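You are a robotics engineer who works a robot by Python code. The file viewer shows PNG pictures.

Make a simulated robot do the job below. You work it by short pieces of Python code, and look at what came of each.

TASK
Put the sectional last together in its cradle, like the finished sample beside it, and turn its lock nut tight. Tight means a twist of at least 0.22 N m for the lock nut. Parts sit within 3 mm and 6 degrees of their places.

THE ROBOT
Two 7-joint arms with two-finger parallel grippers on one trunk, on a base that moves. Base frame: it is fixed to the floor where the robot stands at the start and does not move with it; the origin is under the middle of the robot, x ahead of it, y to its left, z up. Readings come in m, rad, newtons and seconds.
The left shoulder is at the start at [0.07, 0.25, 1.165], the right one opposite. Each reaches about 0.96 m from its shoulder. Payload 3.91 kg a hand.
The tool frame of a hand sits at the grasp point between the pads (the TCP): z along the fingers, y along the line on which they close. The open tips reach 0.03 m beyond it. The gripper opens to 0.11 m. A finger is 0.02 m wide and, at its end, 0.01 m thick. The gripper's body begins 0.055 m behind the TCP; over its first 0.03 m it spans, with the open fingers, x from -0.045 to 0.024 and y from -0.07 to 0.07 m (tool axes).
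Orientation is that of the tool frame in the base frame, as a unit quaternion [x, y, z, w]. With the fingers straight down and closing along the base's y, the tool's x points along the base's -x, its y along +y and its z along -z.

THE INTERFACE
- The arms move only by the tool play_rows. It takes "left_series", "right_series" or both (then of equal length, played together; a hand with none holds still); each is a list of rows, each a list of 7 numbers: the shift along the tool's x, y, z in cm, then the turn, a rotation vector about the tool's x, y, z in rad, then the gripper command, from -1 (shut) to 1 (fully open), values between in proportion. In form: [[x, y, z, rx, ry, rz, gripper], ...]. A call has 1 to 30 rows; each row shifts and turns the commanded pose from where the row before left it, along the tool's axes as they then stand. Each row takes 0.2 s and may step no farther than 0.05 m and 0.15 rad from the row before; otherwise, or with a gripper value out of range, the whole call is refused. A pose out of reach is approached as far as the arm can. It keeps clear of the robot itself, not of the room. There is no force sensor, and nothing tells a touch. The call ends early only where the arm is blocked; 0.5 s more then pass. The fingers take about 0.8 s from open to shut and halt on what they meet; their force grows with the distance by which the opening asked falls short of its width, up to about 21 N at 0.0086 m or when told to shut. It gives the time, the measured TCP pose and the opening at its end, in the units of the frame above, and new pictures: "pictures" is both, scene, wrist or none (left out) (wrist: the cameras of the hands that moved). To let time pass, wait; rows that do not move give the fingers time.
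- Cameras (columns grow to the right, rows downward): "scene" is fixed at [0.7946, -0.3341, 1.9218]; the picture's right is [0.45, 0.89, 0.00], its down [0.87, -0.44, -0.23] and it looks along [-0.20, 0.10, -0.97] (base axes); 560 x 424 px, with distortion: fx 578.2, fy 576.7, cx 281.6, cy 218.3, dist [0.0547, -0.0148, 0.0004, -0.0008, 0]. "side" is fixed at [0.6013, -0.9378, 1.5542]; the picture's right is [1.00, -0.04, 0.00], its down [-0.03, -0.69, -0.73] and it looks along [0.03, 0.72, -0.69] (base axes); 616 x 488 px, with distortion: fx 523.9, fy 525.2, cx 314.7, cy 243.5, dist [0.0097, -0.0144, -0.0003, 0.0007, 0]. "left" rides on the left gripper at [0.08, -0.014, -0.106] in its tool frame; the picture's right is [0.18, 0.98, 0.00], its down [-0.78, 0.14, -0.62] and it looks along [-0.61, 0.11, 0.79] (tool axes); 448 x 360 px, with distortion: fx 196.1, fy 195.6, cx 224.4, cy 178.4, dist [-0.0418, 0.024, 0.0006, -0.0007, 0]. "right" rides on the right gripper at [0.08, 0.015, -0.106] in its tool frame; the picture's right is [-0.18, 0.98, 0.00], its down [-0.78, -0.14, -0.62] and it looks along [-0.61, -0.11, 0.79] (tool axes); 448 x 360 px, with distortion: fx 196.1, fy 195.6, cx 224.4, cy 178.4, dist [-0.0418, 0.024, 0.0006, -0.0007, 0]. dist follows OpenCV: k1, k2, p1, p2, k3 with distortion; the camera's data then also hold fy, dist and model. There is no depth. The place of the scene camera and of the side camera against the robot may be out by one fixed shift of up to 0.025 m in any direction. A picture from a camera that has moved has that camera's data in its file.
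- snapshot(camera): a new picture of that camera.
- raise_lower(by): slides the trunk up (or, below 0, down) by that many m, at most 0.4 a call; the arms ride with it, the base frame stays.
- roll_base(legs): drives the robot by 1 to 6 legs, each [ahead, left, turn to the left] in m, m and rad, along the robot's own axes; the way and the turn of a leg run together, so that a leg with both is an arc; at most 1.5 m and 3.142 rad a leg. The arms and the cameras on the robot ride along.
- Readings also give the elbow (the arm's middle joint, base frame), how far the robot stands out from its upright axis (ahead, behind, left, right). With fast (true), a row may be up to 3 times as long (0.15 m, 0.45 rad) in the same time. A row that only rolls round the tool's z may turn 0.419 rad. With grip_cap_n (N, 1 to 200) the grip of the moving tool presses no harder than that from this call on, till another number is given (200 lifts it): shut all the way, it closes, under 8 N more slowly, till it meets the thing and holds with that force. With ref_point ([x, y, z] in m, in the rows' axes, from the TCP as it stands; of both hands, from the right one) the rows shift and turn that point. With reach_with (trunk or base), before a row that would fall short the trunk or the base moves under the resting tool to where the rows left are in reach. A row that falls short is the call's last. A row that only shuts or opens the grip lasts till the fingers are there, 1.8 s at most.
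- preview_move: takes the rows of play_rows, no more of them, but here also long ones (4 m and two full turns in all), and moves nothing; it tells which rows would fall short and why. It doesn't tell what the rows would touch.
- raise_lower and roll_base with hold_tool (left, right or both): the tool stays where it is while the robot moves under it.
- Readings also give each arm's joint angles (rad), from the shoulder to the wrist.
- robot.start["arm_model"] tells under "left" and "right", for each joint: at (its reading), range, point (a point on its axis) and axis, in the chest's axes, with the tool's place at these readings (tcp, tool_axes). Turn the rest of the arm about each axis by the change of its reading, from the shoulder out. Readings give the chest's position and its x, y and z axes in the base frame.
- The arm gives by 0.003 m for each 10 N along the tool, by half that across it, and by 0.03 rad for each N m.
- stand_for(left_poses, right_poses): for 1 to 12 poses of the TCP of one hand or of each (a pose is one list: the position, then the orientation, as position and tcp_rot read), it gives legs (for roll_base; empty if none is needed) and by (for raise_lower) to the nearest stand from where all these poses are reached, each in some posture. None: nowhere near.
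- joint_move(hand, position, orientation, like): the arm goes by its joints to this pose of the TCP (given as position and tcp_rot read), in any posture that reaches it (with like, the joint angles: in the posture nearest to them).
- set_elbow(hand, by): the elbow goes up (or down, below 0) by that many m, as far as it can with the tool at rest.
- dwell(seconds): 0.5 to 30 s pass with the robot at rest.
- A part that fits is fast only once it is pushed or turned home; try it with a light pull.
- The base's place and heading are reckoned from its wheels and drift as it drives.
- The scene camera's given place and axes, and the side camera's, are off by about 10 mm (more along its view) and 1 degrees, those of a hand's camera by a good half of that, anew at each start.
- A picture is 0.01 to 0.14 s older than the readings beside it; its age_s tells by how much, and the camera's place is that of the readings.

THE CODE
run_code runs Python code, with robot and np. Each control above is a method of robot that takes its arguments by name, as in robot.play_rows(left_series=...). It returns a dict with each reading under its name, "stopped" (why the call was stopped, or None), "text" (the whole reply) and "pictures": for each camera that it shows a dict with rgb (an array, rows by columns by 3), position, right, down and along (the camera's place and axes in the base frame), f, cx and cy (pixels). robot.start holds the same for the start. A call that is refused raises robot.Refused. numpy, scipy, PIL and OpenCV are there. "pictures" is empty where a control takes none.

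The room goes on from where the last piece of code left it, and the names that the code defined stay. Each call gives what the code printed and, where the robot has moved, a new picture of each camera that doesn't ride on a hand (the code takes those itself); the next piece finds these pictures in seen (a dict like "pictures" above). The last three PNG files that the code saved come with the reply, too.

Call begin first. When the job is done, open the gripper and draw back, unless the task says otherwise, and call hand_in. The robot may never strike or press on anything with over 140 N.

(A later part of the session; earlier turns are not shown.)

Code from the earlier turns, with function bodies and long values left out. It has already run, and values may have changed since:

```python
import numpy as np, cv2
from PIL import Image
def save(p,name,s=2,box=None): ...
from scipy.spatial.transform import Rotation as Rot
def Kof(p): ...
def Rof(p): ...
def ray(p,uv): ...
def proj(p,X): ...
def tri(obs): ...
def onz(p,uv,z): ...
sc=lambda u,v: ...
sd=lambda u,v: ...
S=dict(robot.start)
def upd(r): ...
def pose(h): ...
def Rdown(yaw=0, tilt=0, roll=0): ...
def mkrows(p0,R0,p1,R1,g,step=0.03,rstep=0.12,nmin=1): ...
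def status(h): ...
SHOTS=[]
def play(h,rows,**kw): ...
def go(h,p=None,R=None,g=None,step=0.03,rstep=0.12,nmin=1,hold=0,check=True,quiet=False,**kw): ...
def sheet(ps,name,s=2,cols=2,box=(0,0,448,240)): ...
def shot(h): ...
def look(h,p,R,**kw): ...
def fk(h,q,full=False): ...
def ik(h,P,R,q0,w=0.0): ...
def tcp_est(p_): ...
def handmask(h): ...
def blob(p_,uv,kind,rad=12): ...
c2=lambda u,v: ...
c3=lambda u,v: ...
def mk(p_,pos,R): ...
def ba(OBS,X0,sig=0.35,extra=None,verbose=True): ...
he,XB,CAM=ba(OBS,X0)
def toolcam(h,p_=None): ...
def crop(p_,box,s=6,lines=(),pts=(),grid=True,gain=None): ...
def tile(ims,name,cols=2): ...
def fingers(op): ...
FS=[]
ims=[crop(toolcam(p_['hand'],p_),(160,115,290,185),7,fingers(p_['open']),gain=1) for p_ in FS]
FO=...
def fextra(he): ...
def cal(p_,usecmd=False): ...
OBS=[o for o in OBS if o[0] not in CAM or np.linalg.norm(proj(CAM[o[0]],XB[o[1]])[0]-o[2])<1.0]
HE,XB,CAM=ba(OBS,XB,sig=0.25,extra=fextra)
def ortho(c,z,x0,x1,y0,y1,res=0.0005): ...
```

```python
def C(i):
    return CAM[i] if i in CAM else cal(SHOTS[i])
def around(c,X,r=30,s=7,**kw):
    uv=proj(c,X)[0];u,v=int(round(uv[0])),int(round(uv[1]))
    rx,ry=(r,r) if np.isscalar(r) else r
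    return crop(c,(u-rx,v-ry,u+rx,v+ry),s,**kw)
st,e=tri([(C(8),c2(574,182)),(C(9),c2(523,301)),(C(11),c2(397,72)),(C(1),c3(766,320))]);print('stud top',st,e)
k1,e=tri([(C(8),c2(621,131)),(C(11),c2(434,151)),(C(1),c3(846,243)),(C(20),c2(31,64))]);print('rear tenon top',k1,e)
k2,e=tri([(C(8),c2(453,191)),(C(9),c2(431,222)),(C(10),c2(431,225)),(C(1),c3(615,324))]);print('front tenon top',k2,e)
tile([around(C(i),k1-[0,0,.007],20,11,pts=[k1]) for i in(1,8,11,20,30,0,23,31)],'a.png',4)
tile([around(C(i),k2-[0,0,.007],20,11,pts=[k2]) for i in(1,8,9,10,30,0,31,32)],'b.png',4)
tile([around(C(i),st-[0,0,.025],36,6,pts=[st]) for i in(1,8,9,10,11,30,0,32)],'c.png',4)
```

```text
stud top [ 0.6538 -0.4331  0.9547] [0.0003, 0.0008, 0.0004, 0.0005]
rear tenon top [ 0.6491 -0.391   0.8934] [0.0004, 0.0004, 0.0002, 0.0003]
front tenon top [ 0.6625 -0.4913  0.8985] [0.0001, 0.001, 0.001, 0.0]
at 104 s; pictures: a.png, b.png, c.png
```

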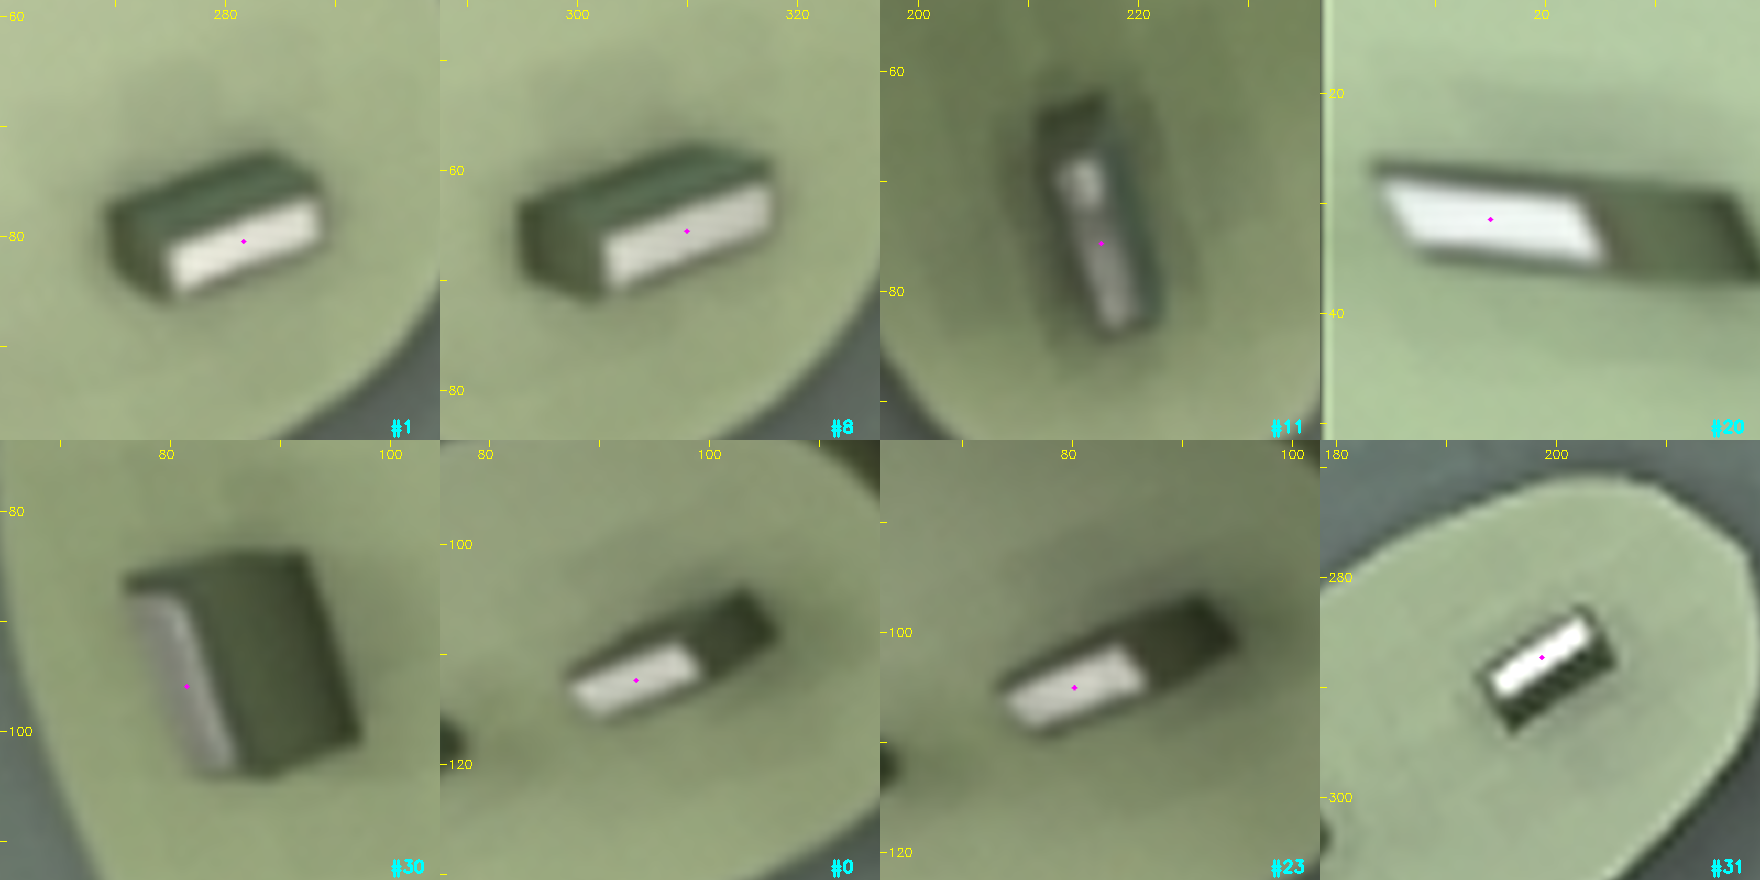

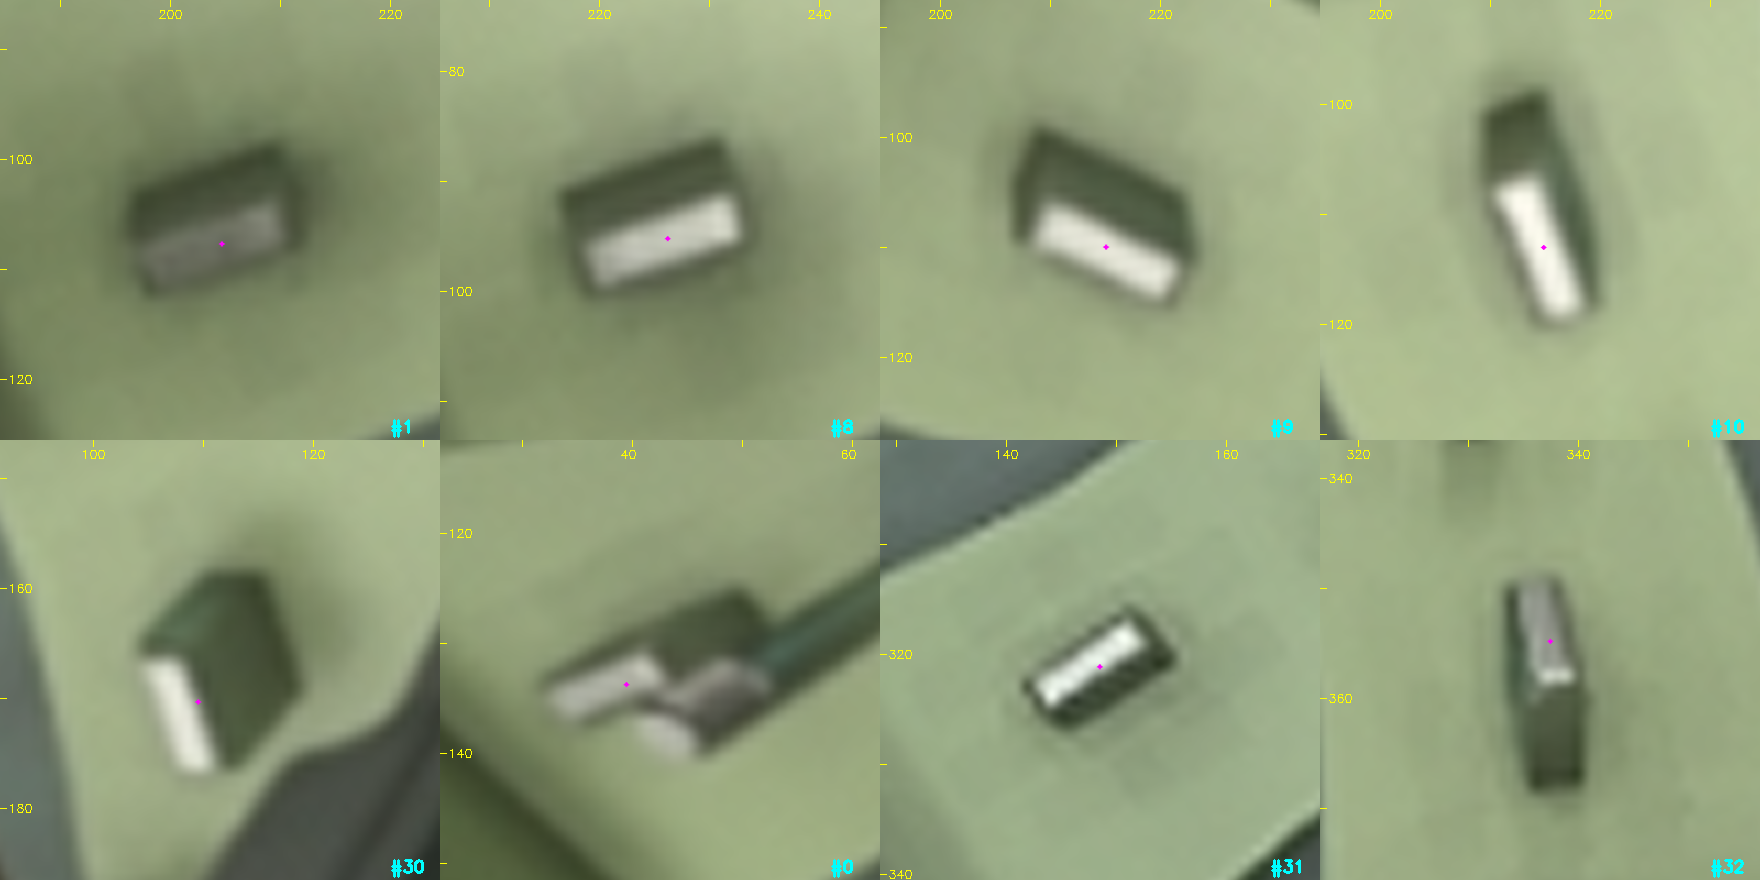

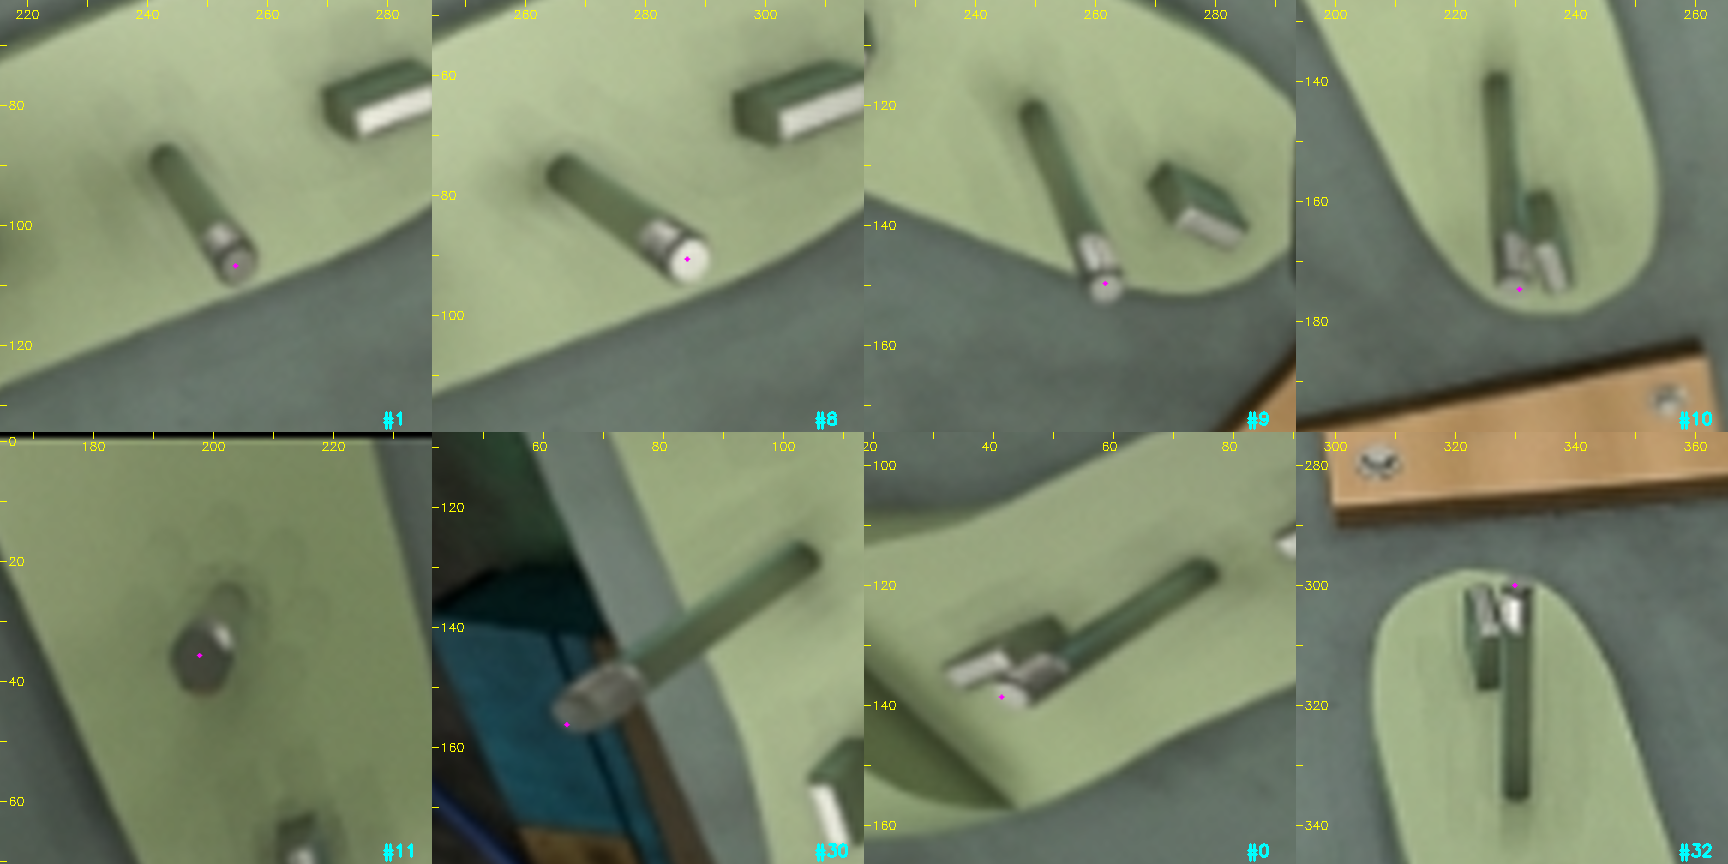

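```python
TIL={}
def views(name,cams,X,r=30,s=7,cols=3,**kw):
    ims=[];meta=[]
    rx,ry=(r,r) if np.isscalar(r) else r
    for c in cams:
        uv=proj(c,X)[0];u,v=int(round(uv[0])),int(round(uv[1]));b=(u-rx,v-ry,u+rx,v+ry)
        ims.append(crop(c,b,s,**kw));meta.append((c,b))
    tile(ims,name,cols);TIL[name]=(meta,s,cols,ims[0].shape[1],ims[0].shape[0])
def pick(name,x,y):
    meta,s,cols,w,h=TIL[name];c,b=meta[int(y//h)*cols+int(x//w)]
    return c,np.array([b[0]+(x%w+.5)/s-.5,b[1]+(y%h+.5)/s-.5])
def trip(name,xy): return tri([pick(name,*a) for a in xy])
views('t1.png',[C(i) for i in(1,8,11,20,30,0,23,31)],k1-[0,0,.007],20,11,4)
views('t2.png',[C(i) for i in(1,8,9,10,30,0,31,32)],k2-[0,0,.007],20,11,4)
views('t3.png',[C(i) for i in(1,8,9,10,11,30,0,32)],st-[0,0,.025],36,6,4)
new={'k1':('t1.png',[(243,245),(688,236),(1098,243),(1489,222),(184,682),(635,680),(1074,686),(1540,656)]),
'k2':('t2.png',[(211,249),(663,241),(1106,251),(1537,248),(179,713),(604,686),(1090,663),(1543,632)]),
'st':('t3.png',[(237,265),(688,260),(1105,286),(1515,286),(197,668),(570,714),(1010,696)]),
'sb':('t3.png',[(165,160),(564,172),(1033,113),(1497,81),(804,558),(1202,573),(1516,792)])}
for k,(n,xy) in new.items():
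    XB[k],e=trip(n,xy);print(k,XB[k],e)
    for a in xy: c,uv=pick(n,*a);OBS.append((c['id'],k,uv))
HE,XB,CAM=ba(OBS,XB,sig=0.25,extra=fextra,verbose=False)
for k in new: print(k,XB[k])
wh,e=tri([(C(19),c2(751,184)),(C(25),c2(594,231)),(C(26),c2(447,319)),(C(16),c3(198,391))]);print('wedge hole',wh,e)
views('a.png',[C(i) for i in(16,19,25,26,31,17)],wh-[0,0,.025],42,7,3,gain=1)
hb,e=tri([(C(26),c2(240,198)),(C(25),c2(412,340)),(C(19),c2(707,363))]);print('heel top',hb,e)
views('b.png',[C(i) for i in(19,25,26,27,31,13)],hb-[0,0,.025],42,7,3,gain=1)
ib,e=tri([(C(29),c2(540,278)),(C(30),c2(555,97))]);print('instep',ib,e)
views('c.png',[C(i) for i in(11,25,29,30,31,32)],ib-[0,0.015,.03],54,5.5,3,gain=1)
```

```text
k1 [ 0.6492 -0.391   0.8936] [0.0003, 0.0004, 0.0002, 0.0001, 0.0004, 0.0002, 0.0003, 0.0004]
k2 [ 0.6619 -0.4918  0.9013] [0.0005, 0.0001, 0.0004, 0.0012, 0.0007, 0.0004, 0.0001, 0.0004]
st [ 0.6544 -0.4322  0.9534] [0.0004, 0.0003, 0.0004, 0.0005, 0.0005, 0.0006, 0.0002]
sb [ 0.6554 -0.4382  0.8761] [0.0003, 0.0002, 0.0007, 0.001, 0.0002, 0.0003, 0.0002]
k1 [ 0.6494 -0.3911  0.8936]
k2 [ 0.662  -0.4918  0.9015]
st [ 0.6544 -0.4322  0.9535]
sb [ 0.6554 -0.4382  0.8763]
wedge hole [0.8169 0.0004 0.9149] [0.0005, 0.0002, 0.0003, 0.0004]
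heel top [ 0.8709 -0.118   0.9146] [0.0013, 0.0013, 0.0007]
instep [ 0.8528 -0.3146  0.9049] [0.0017, 0.0017]
at 104 s; pictures: a.png, b.png, c.png
```

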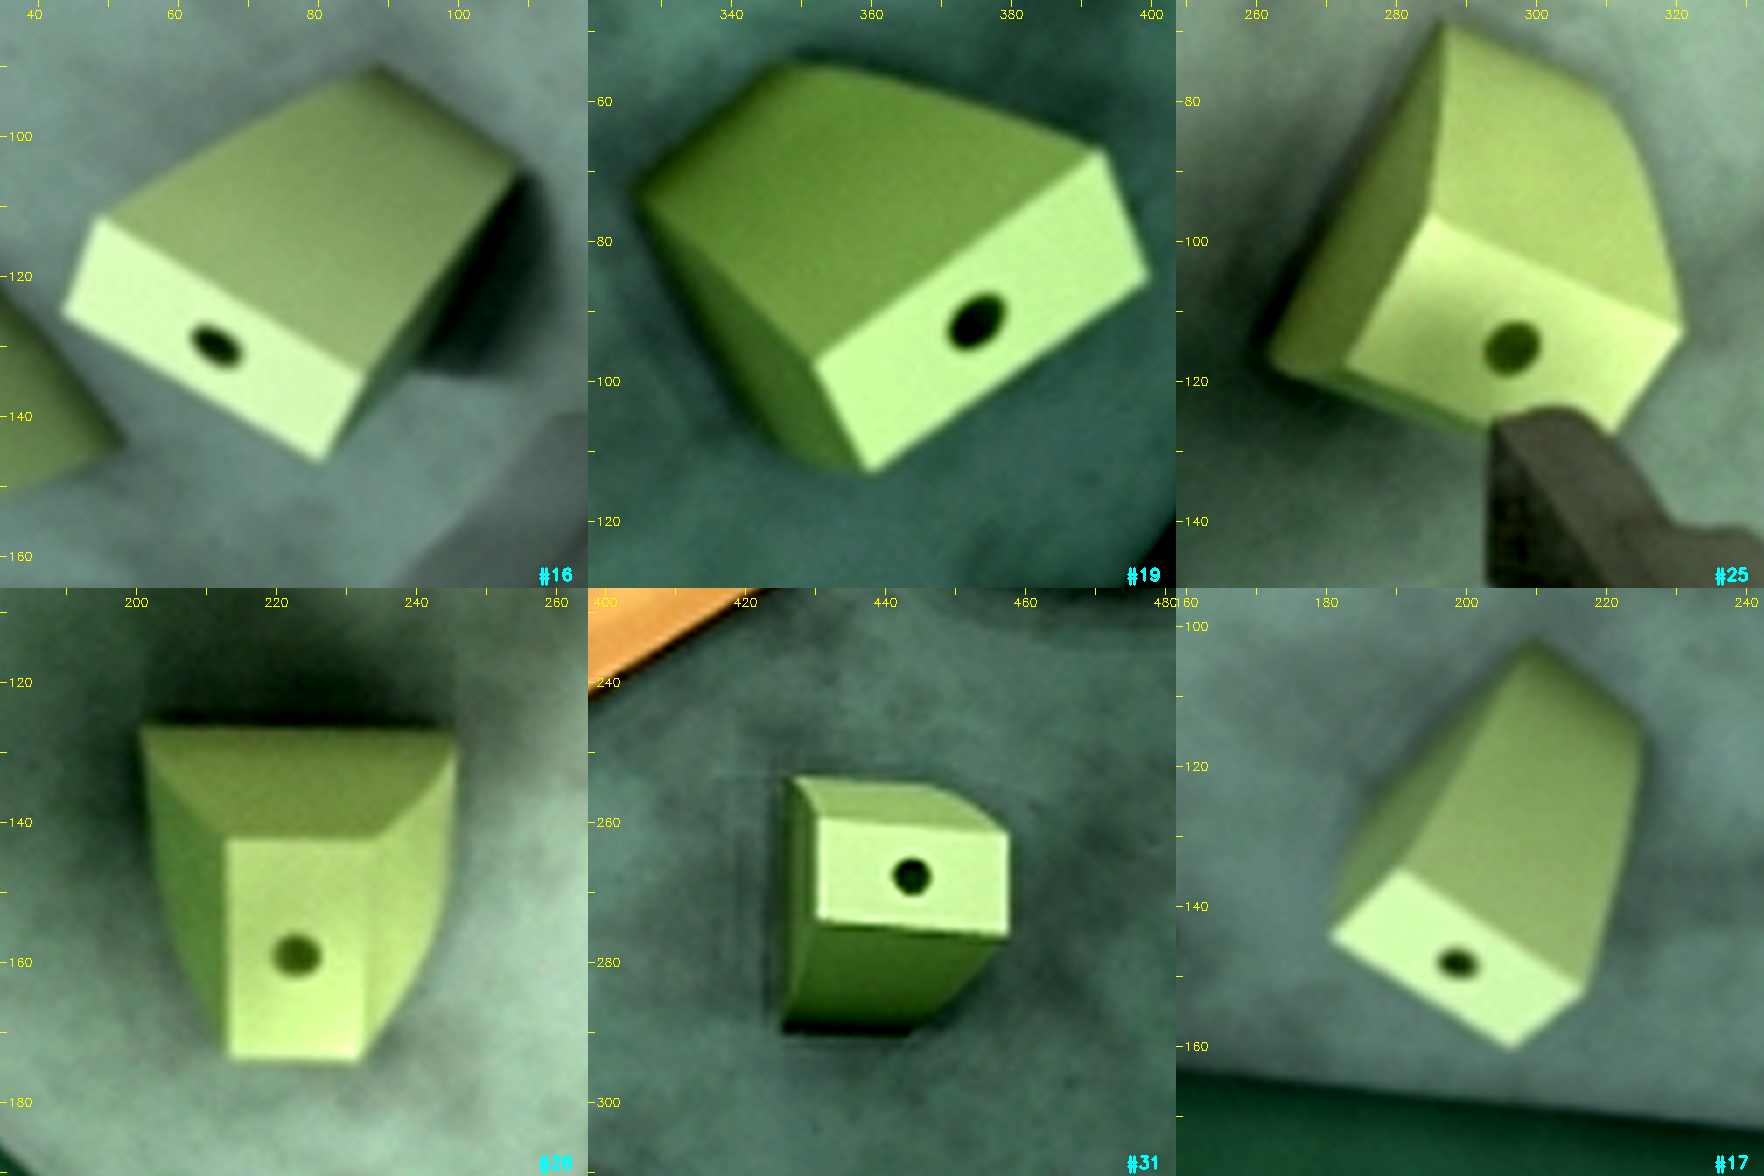

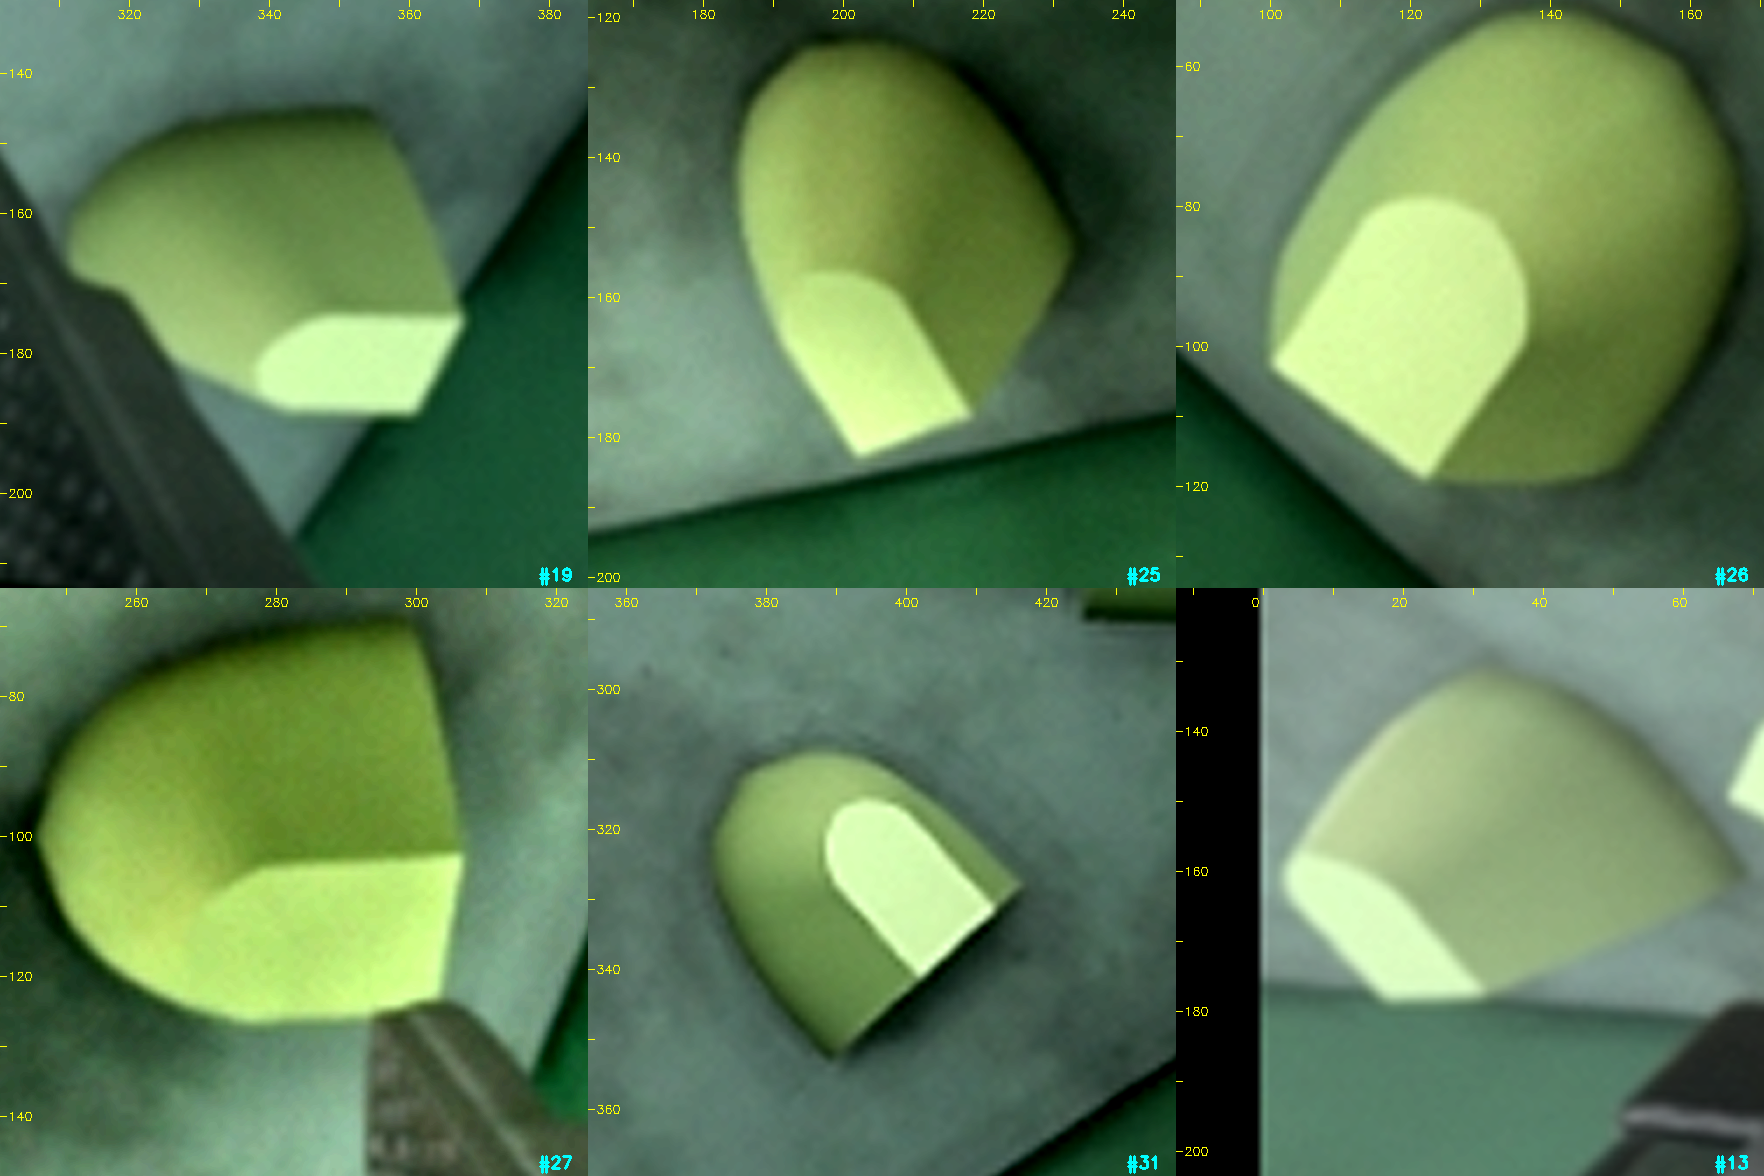

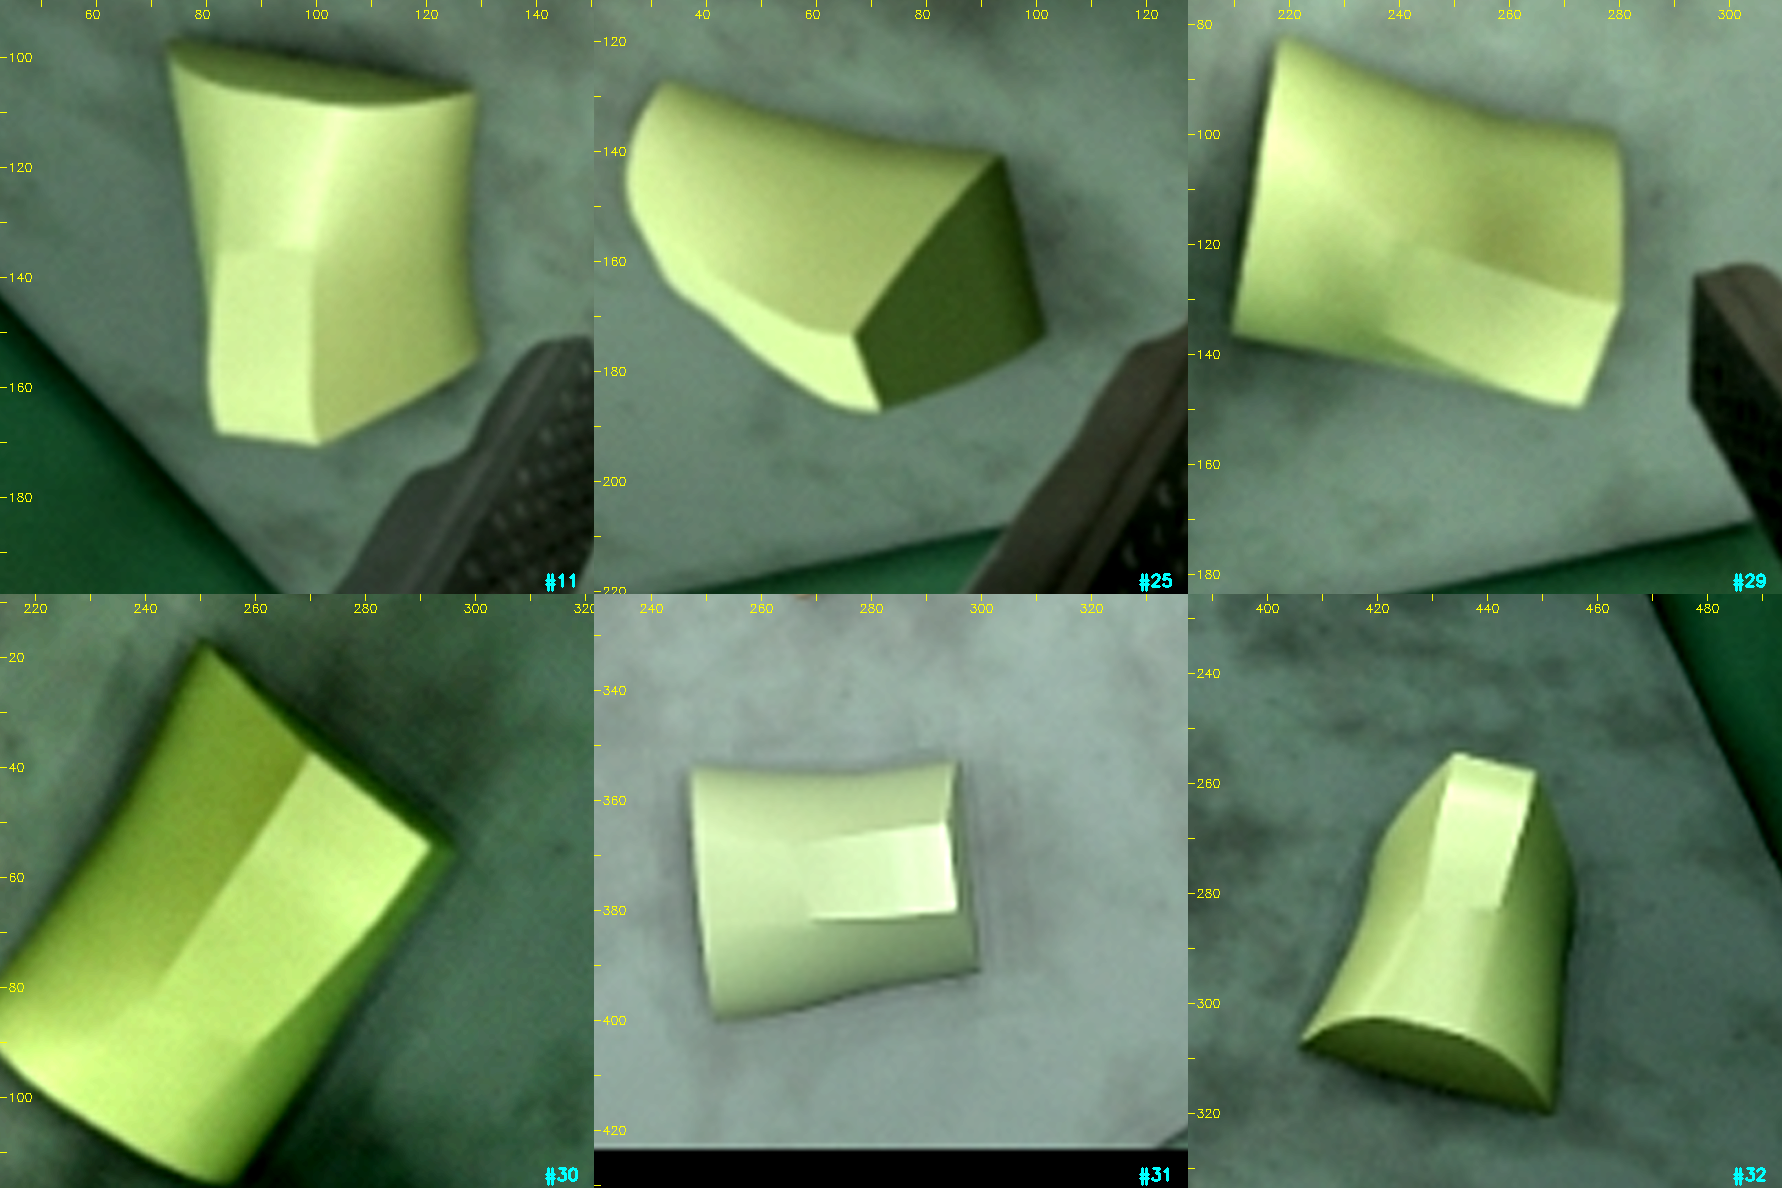

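```python
new={'wA':('a.png',[(103,215),(815,362),(1433,213),(381,839),(820,817),(1402,868)]),
'wB':('a.png',[(62,314),(871,474),(1345,360),(226,840),(817,919),(1328,937)]),
'wC':('a.png',[(321,463),(1150,277),(228,1062),(1009,936),(1511,1049)]),
'wD':('a.png',[(365,373),(1103,148),(1684,328),(362,1061),(1008,831),(1587,991)]),
'wH':('a.png',[(217,346),(977,321),(1512,348),(297,955),(912,876),(1458,963)]),
'wA0':('a.png',[(380,64),(633,192),(1447,19),(458,733),(793,774),(1535,642)]),
'wB0':('a.png',[(1266,360),(141,727),(782,1034)]),
'wD0':('a.png',[(522,168),(785,62),(1603,92),(1643,720),(925,785)]),
'hE':('b.png',[(465,316),(973,413),(1426,480),(464,853),(995,908),(1487,993)]),
'hF':('b.png',[(416,414),(860,458),(1270,363),(921,977),(1387,1000)]),
'hE0':('b.png',[(372,110),(1075,243),(1622,470),(412,620),(1022,886),(1744,878)]),
'iGn':('c.png',[(318,445),(853,337),(1620,305),(309,752),(946,822),(1455,752)]),
'iGf':('c.png',[(215,432),(880,410),(1582,407),(433,846),(957,910),(1536,771)]),
'iHn':('c.png',[(481,356),(1001,155),(1617,131),(204,640),(955,762)]),
'iHf':('c.png',[(1046,334),(455,852),(980,970)]),
'iIn':('c.png',[(475,91),(665,81),(1284,37),(692,767),(1299,1046)]),
'iIf':('c.png',[(168,42),(1232,333),(714,1020),(1554,1112)])}
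def addobs(new):
    for k,(n,xy) in new.items():
        XB[k],e=trip(n,xy);print(k,XB[k],e)
        for a in xy: c,uv=pick(n,*a);OBS.append((c['id'],k,uv))
hF0p=pick('b.png',835,1060);hap=[pick('b.png',*a) for a in[(40,835),(1680,65),(738,780)]]
addobs(new)
HE,XB,CAM=ba(OBS,XB,sig=0.3,extra=fextra,verbose=False)
for k in new: print(k,XB[k])
print('hF0',onz(CAM[31],hF0p[1],0.851),'apex',[onz(CAM[c['id']],uv,0.851) for c,uv in hap])
views('a.png',[C(i) for i in(1,8,9,10,31,32)],[0.67,-0.55,0.88],(54,54),5.5,3,gain=1)
views('b.png',[C(i) for i in(1,8,9,31)],[0.66,-0.5,0.88],(130,80),3.5,2)
```

```text
wA [ 0.7937 -0.0124  0.9145] [0.0005, 0.0008, 0.0004, 0.0012, 0.0006, 0.0002]
wB [ 0.8151 -0.0263  0.9148] [0.0003, 0.0006, 0.0008, 0.0, 0.0006, 0.0004]
wC [0.8405 0.0136 0.9148] [0.0004, 0.0003, 0.0002, 0.0004, 0.0001]
wD [0.8185 0.027  0.9148] [0.0009, 0.0006, 0.0002, 0.0001, 0.0002, 0.0003]
wH [0.8171 0.0002 0.9144] [0.0003, 0.0005, 0.0002, 0.0003, 0.0002, 0.0003]
wA0 [0.7801 0.0057 0.8519] [0.0009, 0.001, 0.0008, 0.0011, 0.0011, 0.0004]
wB0 [ 0.8372 -0.0308  0.8516] [0.0009, 0.001, 0.0003]
wD0 [0.7969 0.0334 0.8525] [0.001, 0.0008, 0.0013, 0.0025, 0.0026]
hE [ 0.8854 -0.1023  0.9148] [0.0009, 0.0001, 0.0005, 0.0003, 0.0002, 0.0007]
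hF [ 0.8911 -0.1268  0.9155] [0.0008, 0.0005, 0.0009, 0.0002, 0.0005]
hE0 [ 0.8882 -0.0799  0.8531] [0.0001, 0.0003, 0.0012, 0.0001, 0.0002, 0.001]
iGn [ 0.8407 -0.3054  0.9153] [0.0001, 0.0003, 0.0002, 0.0008, 0.0005, 0.0006]
iGf [ 0.8643 -0.3145  0.9154] [0.0006, 0.0007, 0.0005, 0.0006, 0.0006, 0.0004]
iHn [ 0.8265 -0.2917  0.8517] [0.0009, 0.0004, 0.0011, 0.001, 0.0011]
iHf [ 0.8883 -0.317   0.8502] [0.0007, 0.0024, 0.0019]
iIn [ 0.7891 -0.3683  0.8508] [0.0003, 0.0004, 0.0005, 0.0002, 0.0006]
iIf [ 0.8619 -0.3971  0.8513] [0.0008, 0.0008, 0.0005, 0.0013]
wA [ 0.7937 -0.0125  0.9145]
wB [ 0.8151 -0.0264  0.9149]
wC [0.8404 0.0135 0.9149]
wD [0.8185 0.0269 0.9149]
wH [0.817  0.0001 0.9145]
wA0 [0.7802 0.0054 0.8516]
wB0 [ 0.8371 -0.0311  0.852 ]
wD0 [0.7968 0.0327 0.8527]
hE [ 0.8852 -0.1024  0.915 ]
hF [ 0.8911 -0.127   0.9155]
hE0 [ 0.8881 -0.0801  0.853 ]
iGn [ 0.8404 -0.3054  0.9151]
iGf [ 0.864  -0.3145  0.9154]
iHn [ 0.8263 -0.2917  0.8516]
iHf [ 0.8888 -0.3174  0.8497]
iIn [ 0.7889 -0.3685  0.8511]
iIf [ 0.8614 -0.3971  0.8516]
hF0 [ 0.9038 -0.1439  0.851 ] apex [array([ 0.8318, -0.1282,  0.851 ]), array([ 0.8312, -0.1275,  0.851 ]), array([ 0.8317, -0.1308,  0.851 ])]
at 104 s; pictures: a.png, b.png
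```

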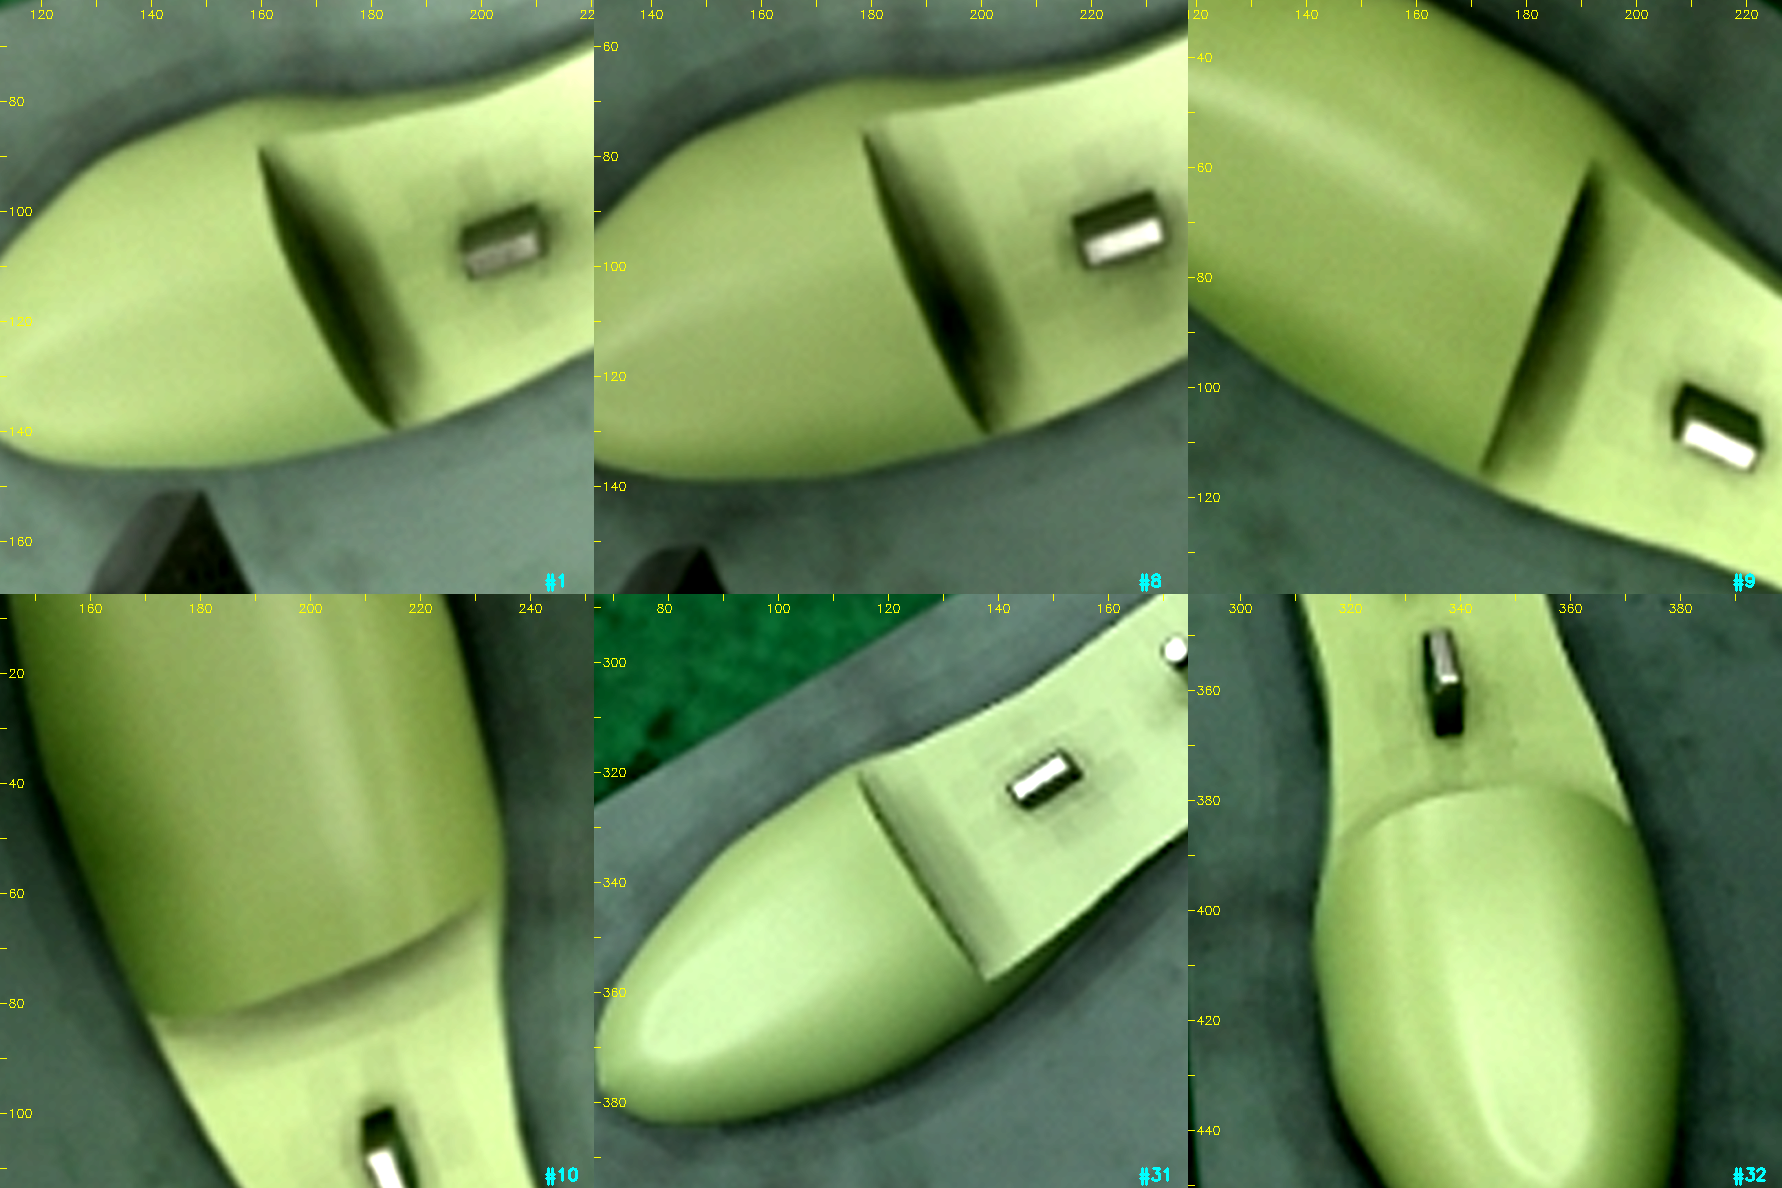

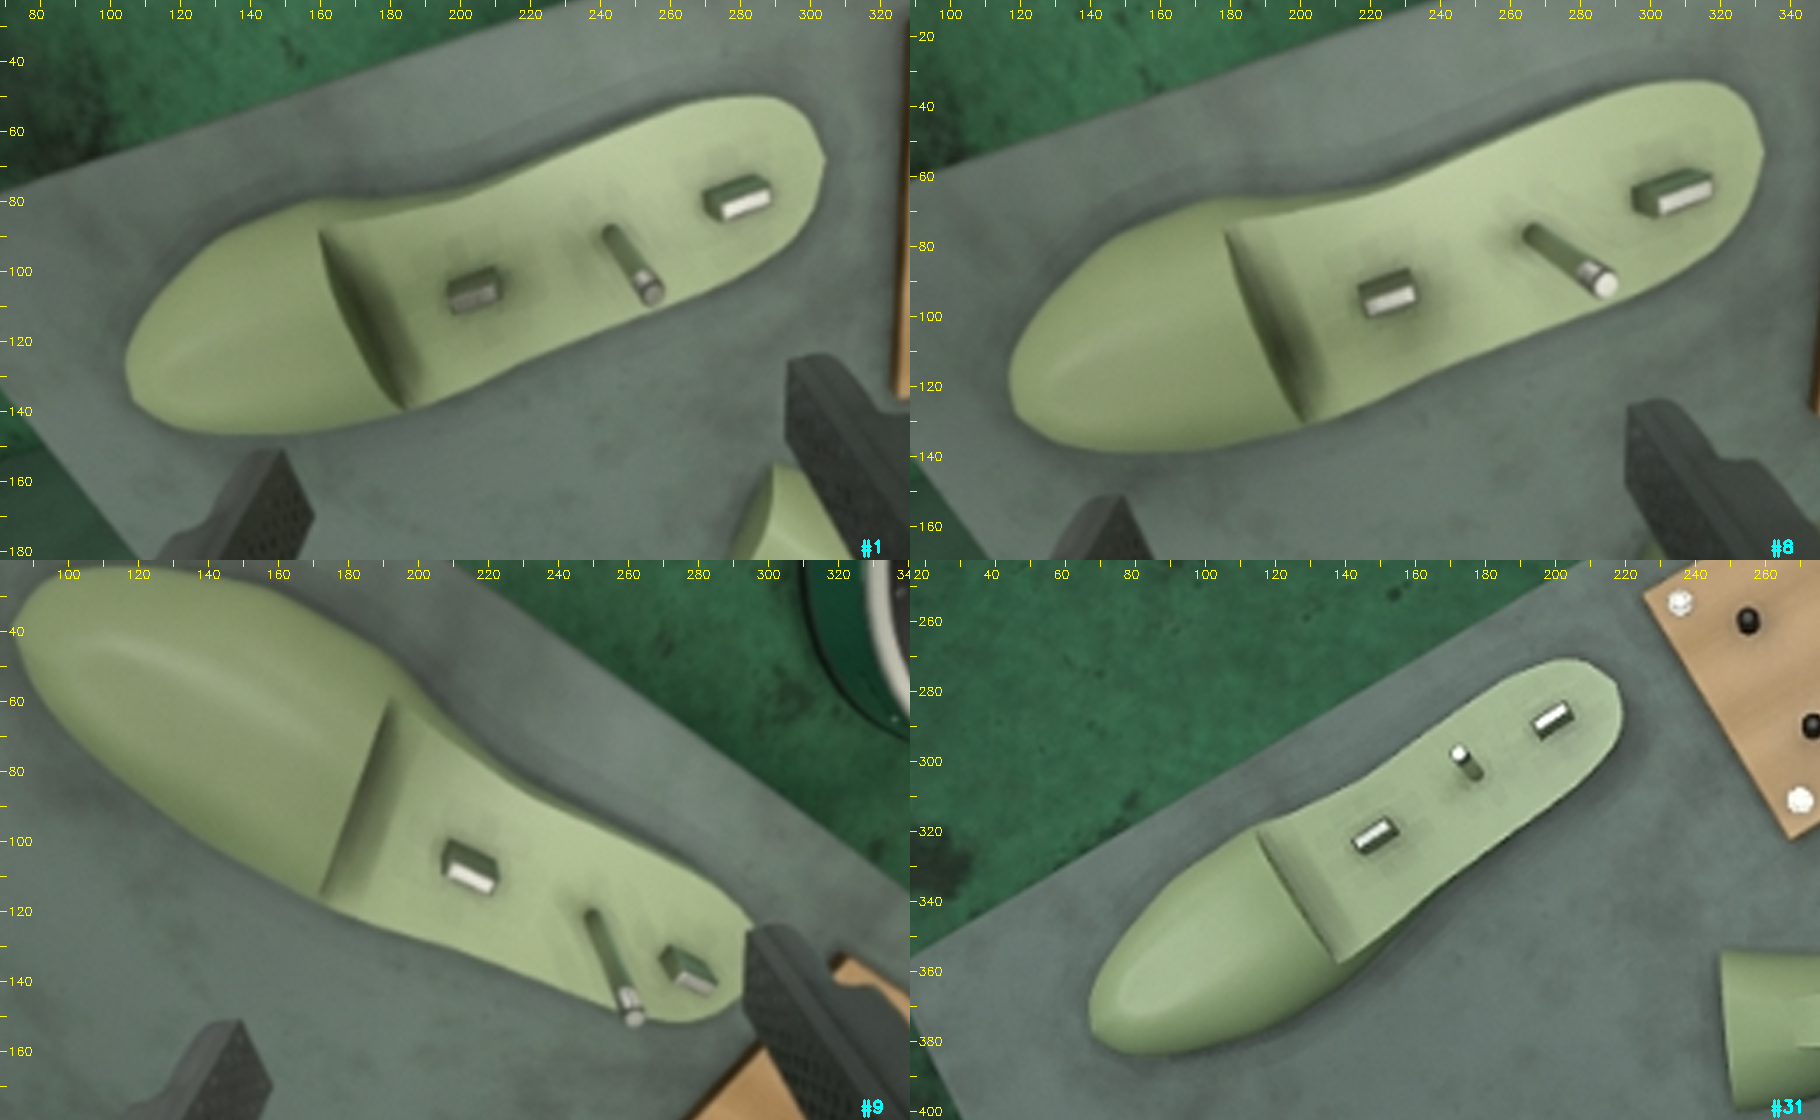

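```python
addobs({'sn':('a.png',[(260,146),(864,130),(1593,158),(859,771)]),'sf':('a.png',[(394,430),(989,434),(1481,476),(988,980),(146,1013)]),
'sh':('b.png',[(826,159),(1765,153),(1616,683)]),'stoe':('b.png',[(132,400),(1016,413),(16,638),(1091,1028)])})
def frame(o,u,n):
    u=np.array(u)/np.linalg.norm(u);w=np.cross(u,n);w/=np.linalg.norm(w);return np.array(o),Rot.from_matrix(np.array([w,u,np.cross(w,u)]).T)
toF=lambda F,X:F[1].inv().apply(np.array(X)-F[0])
frF=lambda F,X:F[1].apply(np.array(X,float))+F[0]
FSole=frame(XB['sb'],XB['k1']-XB['k2'],XB['st']-XB['sb'])
print('sole euler',FSole[1].as_euler('ZXY',degrees=True))
for k in('k1','k2','st','sn','sf','sh','stoe'): print(k,toF(FSole,XB[k])*1000)
cc=np.mean([XB[k] for k in('s1','s2','s3','s4')],0);u=XB['s3']+XB['s4']-XB['s1']-XB['s2'];u[2]=0
FC=frame([cc[0],cc[1],0.8605],u,[0,0,1]);print(FC[0],FC[1].as_euler('ZXY',degrees=True))
for k in['p%d'%i for i in range(1,8)]: print(k,toF(FC,XB[k])*1000)
def orthoF(c,F,z,w0,w1,u0,u1,res=0.00025,lines=()):
    ws=np.arange(w0,w1,res);us=np.arange(u0,u1,res);U,W=np.meshgrid(us,ws)
    P=frF(F,np.c_[W.ravel(),U.ravel(),np.full(W.size,z)]);uv=proj(c,P).reshape(*W.shape,2).astype(np.float32)
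    o=cv2.remap(c['rgb'],uv[...,0],uv[...,1],cv2.INTER_CUBIC)
    for v in np.arange(np.ceil(u0*100)/100,u1,.01):
        x=int((v-u0)/res);cv2.line(o,(x,0),(x,8),(255,255,0),1);cv2.putText(o,'%d'%round(v*1000),(x-12,20),0,0.35,(255,255,0),1)
    for v in np.arange(np.ceil(w0*100)/100,w1,.01):
        y=int((v-w0)/res);cv2.line(o,(0,y),(8,y),(255,255,0),1);cv2.putText(o,'%d'%round(v*1000),(10,y+4),0,0.35,(255,255,0),1)
    for L in lines:
        q=np.round(np.c_[(L[:,1]-u0)/res,(L[:,0]-w0)/res]*16).astype(np.int32);cv2.polylines(o,[q],False,(255,0,0),1,cv2.LINE_AA,4)
    return o
tile([orthoF(C(i),FSole,0,-.065,.065,-.225,.1) for i in(8,31)],'a.png',1)
views('b.png',[C(i) for i in(14,19,23,26,32,12)],[0.664,-0.035,0.87],45,6.5,3)
```

```text
sn [ 0.6314 -0.5438  0.8846] [0.0002, 0.001, 0.0009, 0.0002]
sf [ 0.708  -0.5347  0.8844] [0.0009, 0.0009, 0.0015, 0.0006, 0.001]
sh [ 0.6455 -0.3558  0.87  ] [0.0002, 0.0001, 0.0001]
stoe [ 0.6813 -0.65    0.884 ] [0.0004, 0.0006, 0.0016, 0.0015]
sole euler [ 7.1541 -4.3812 -0.1616]
k1 [-0.1027 45.9639 21.0497]
k2 [ -0.1027 -55.7872  21.0497]
st [-0.      0.0817 77.4735]
sn [ -36.9514 -102.1901    0.4985]
sf [  40.2219 -102.6273    0.1275]
sh [ 0.4902 83.2006  0.0266]
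stoe [  -0.6704 -213.3791   -8.7155]
[ 0.6701 -0.1443  0.8605] [4.136 0.    0.   ]
p1 [ -31.6332 -134.8803    9.8685]
p2 [  32.0239 -134.9936   10.2952]
p3 [-52.1815 -60.084    9.7741]
p4 [ 55.2686 -59.2202   9.8725]
p5 [-40.0488 103.4681   9.3911]
p6 [ 40.9944 103.1275   9.2078]
p7 [  0.3724 158.1321   9.8998]
at 104 s; pictures: a.png, b.png
```

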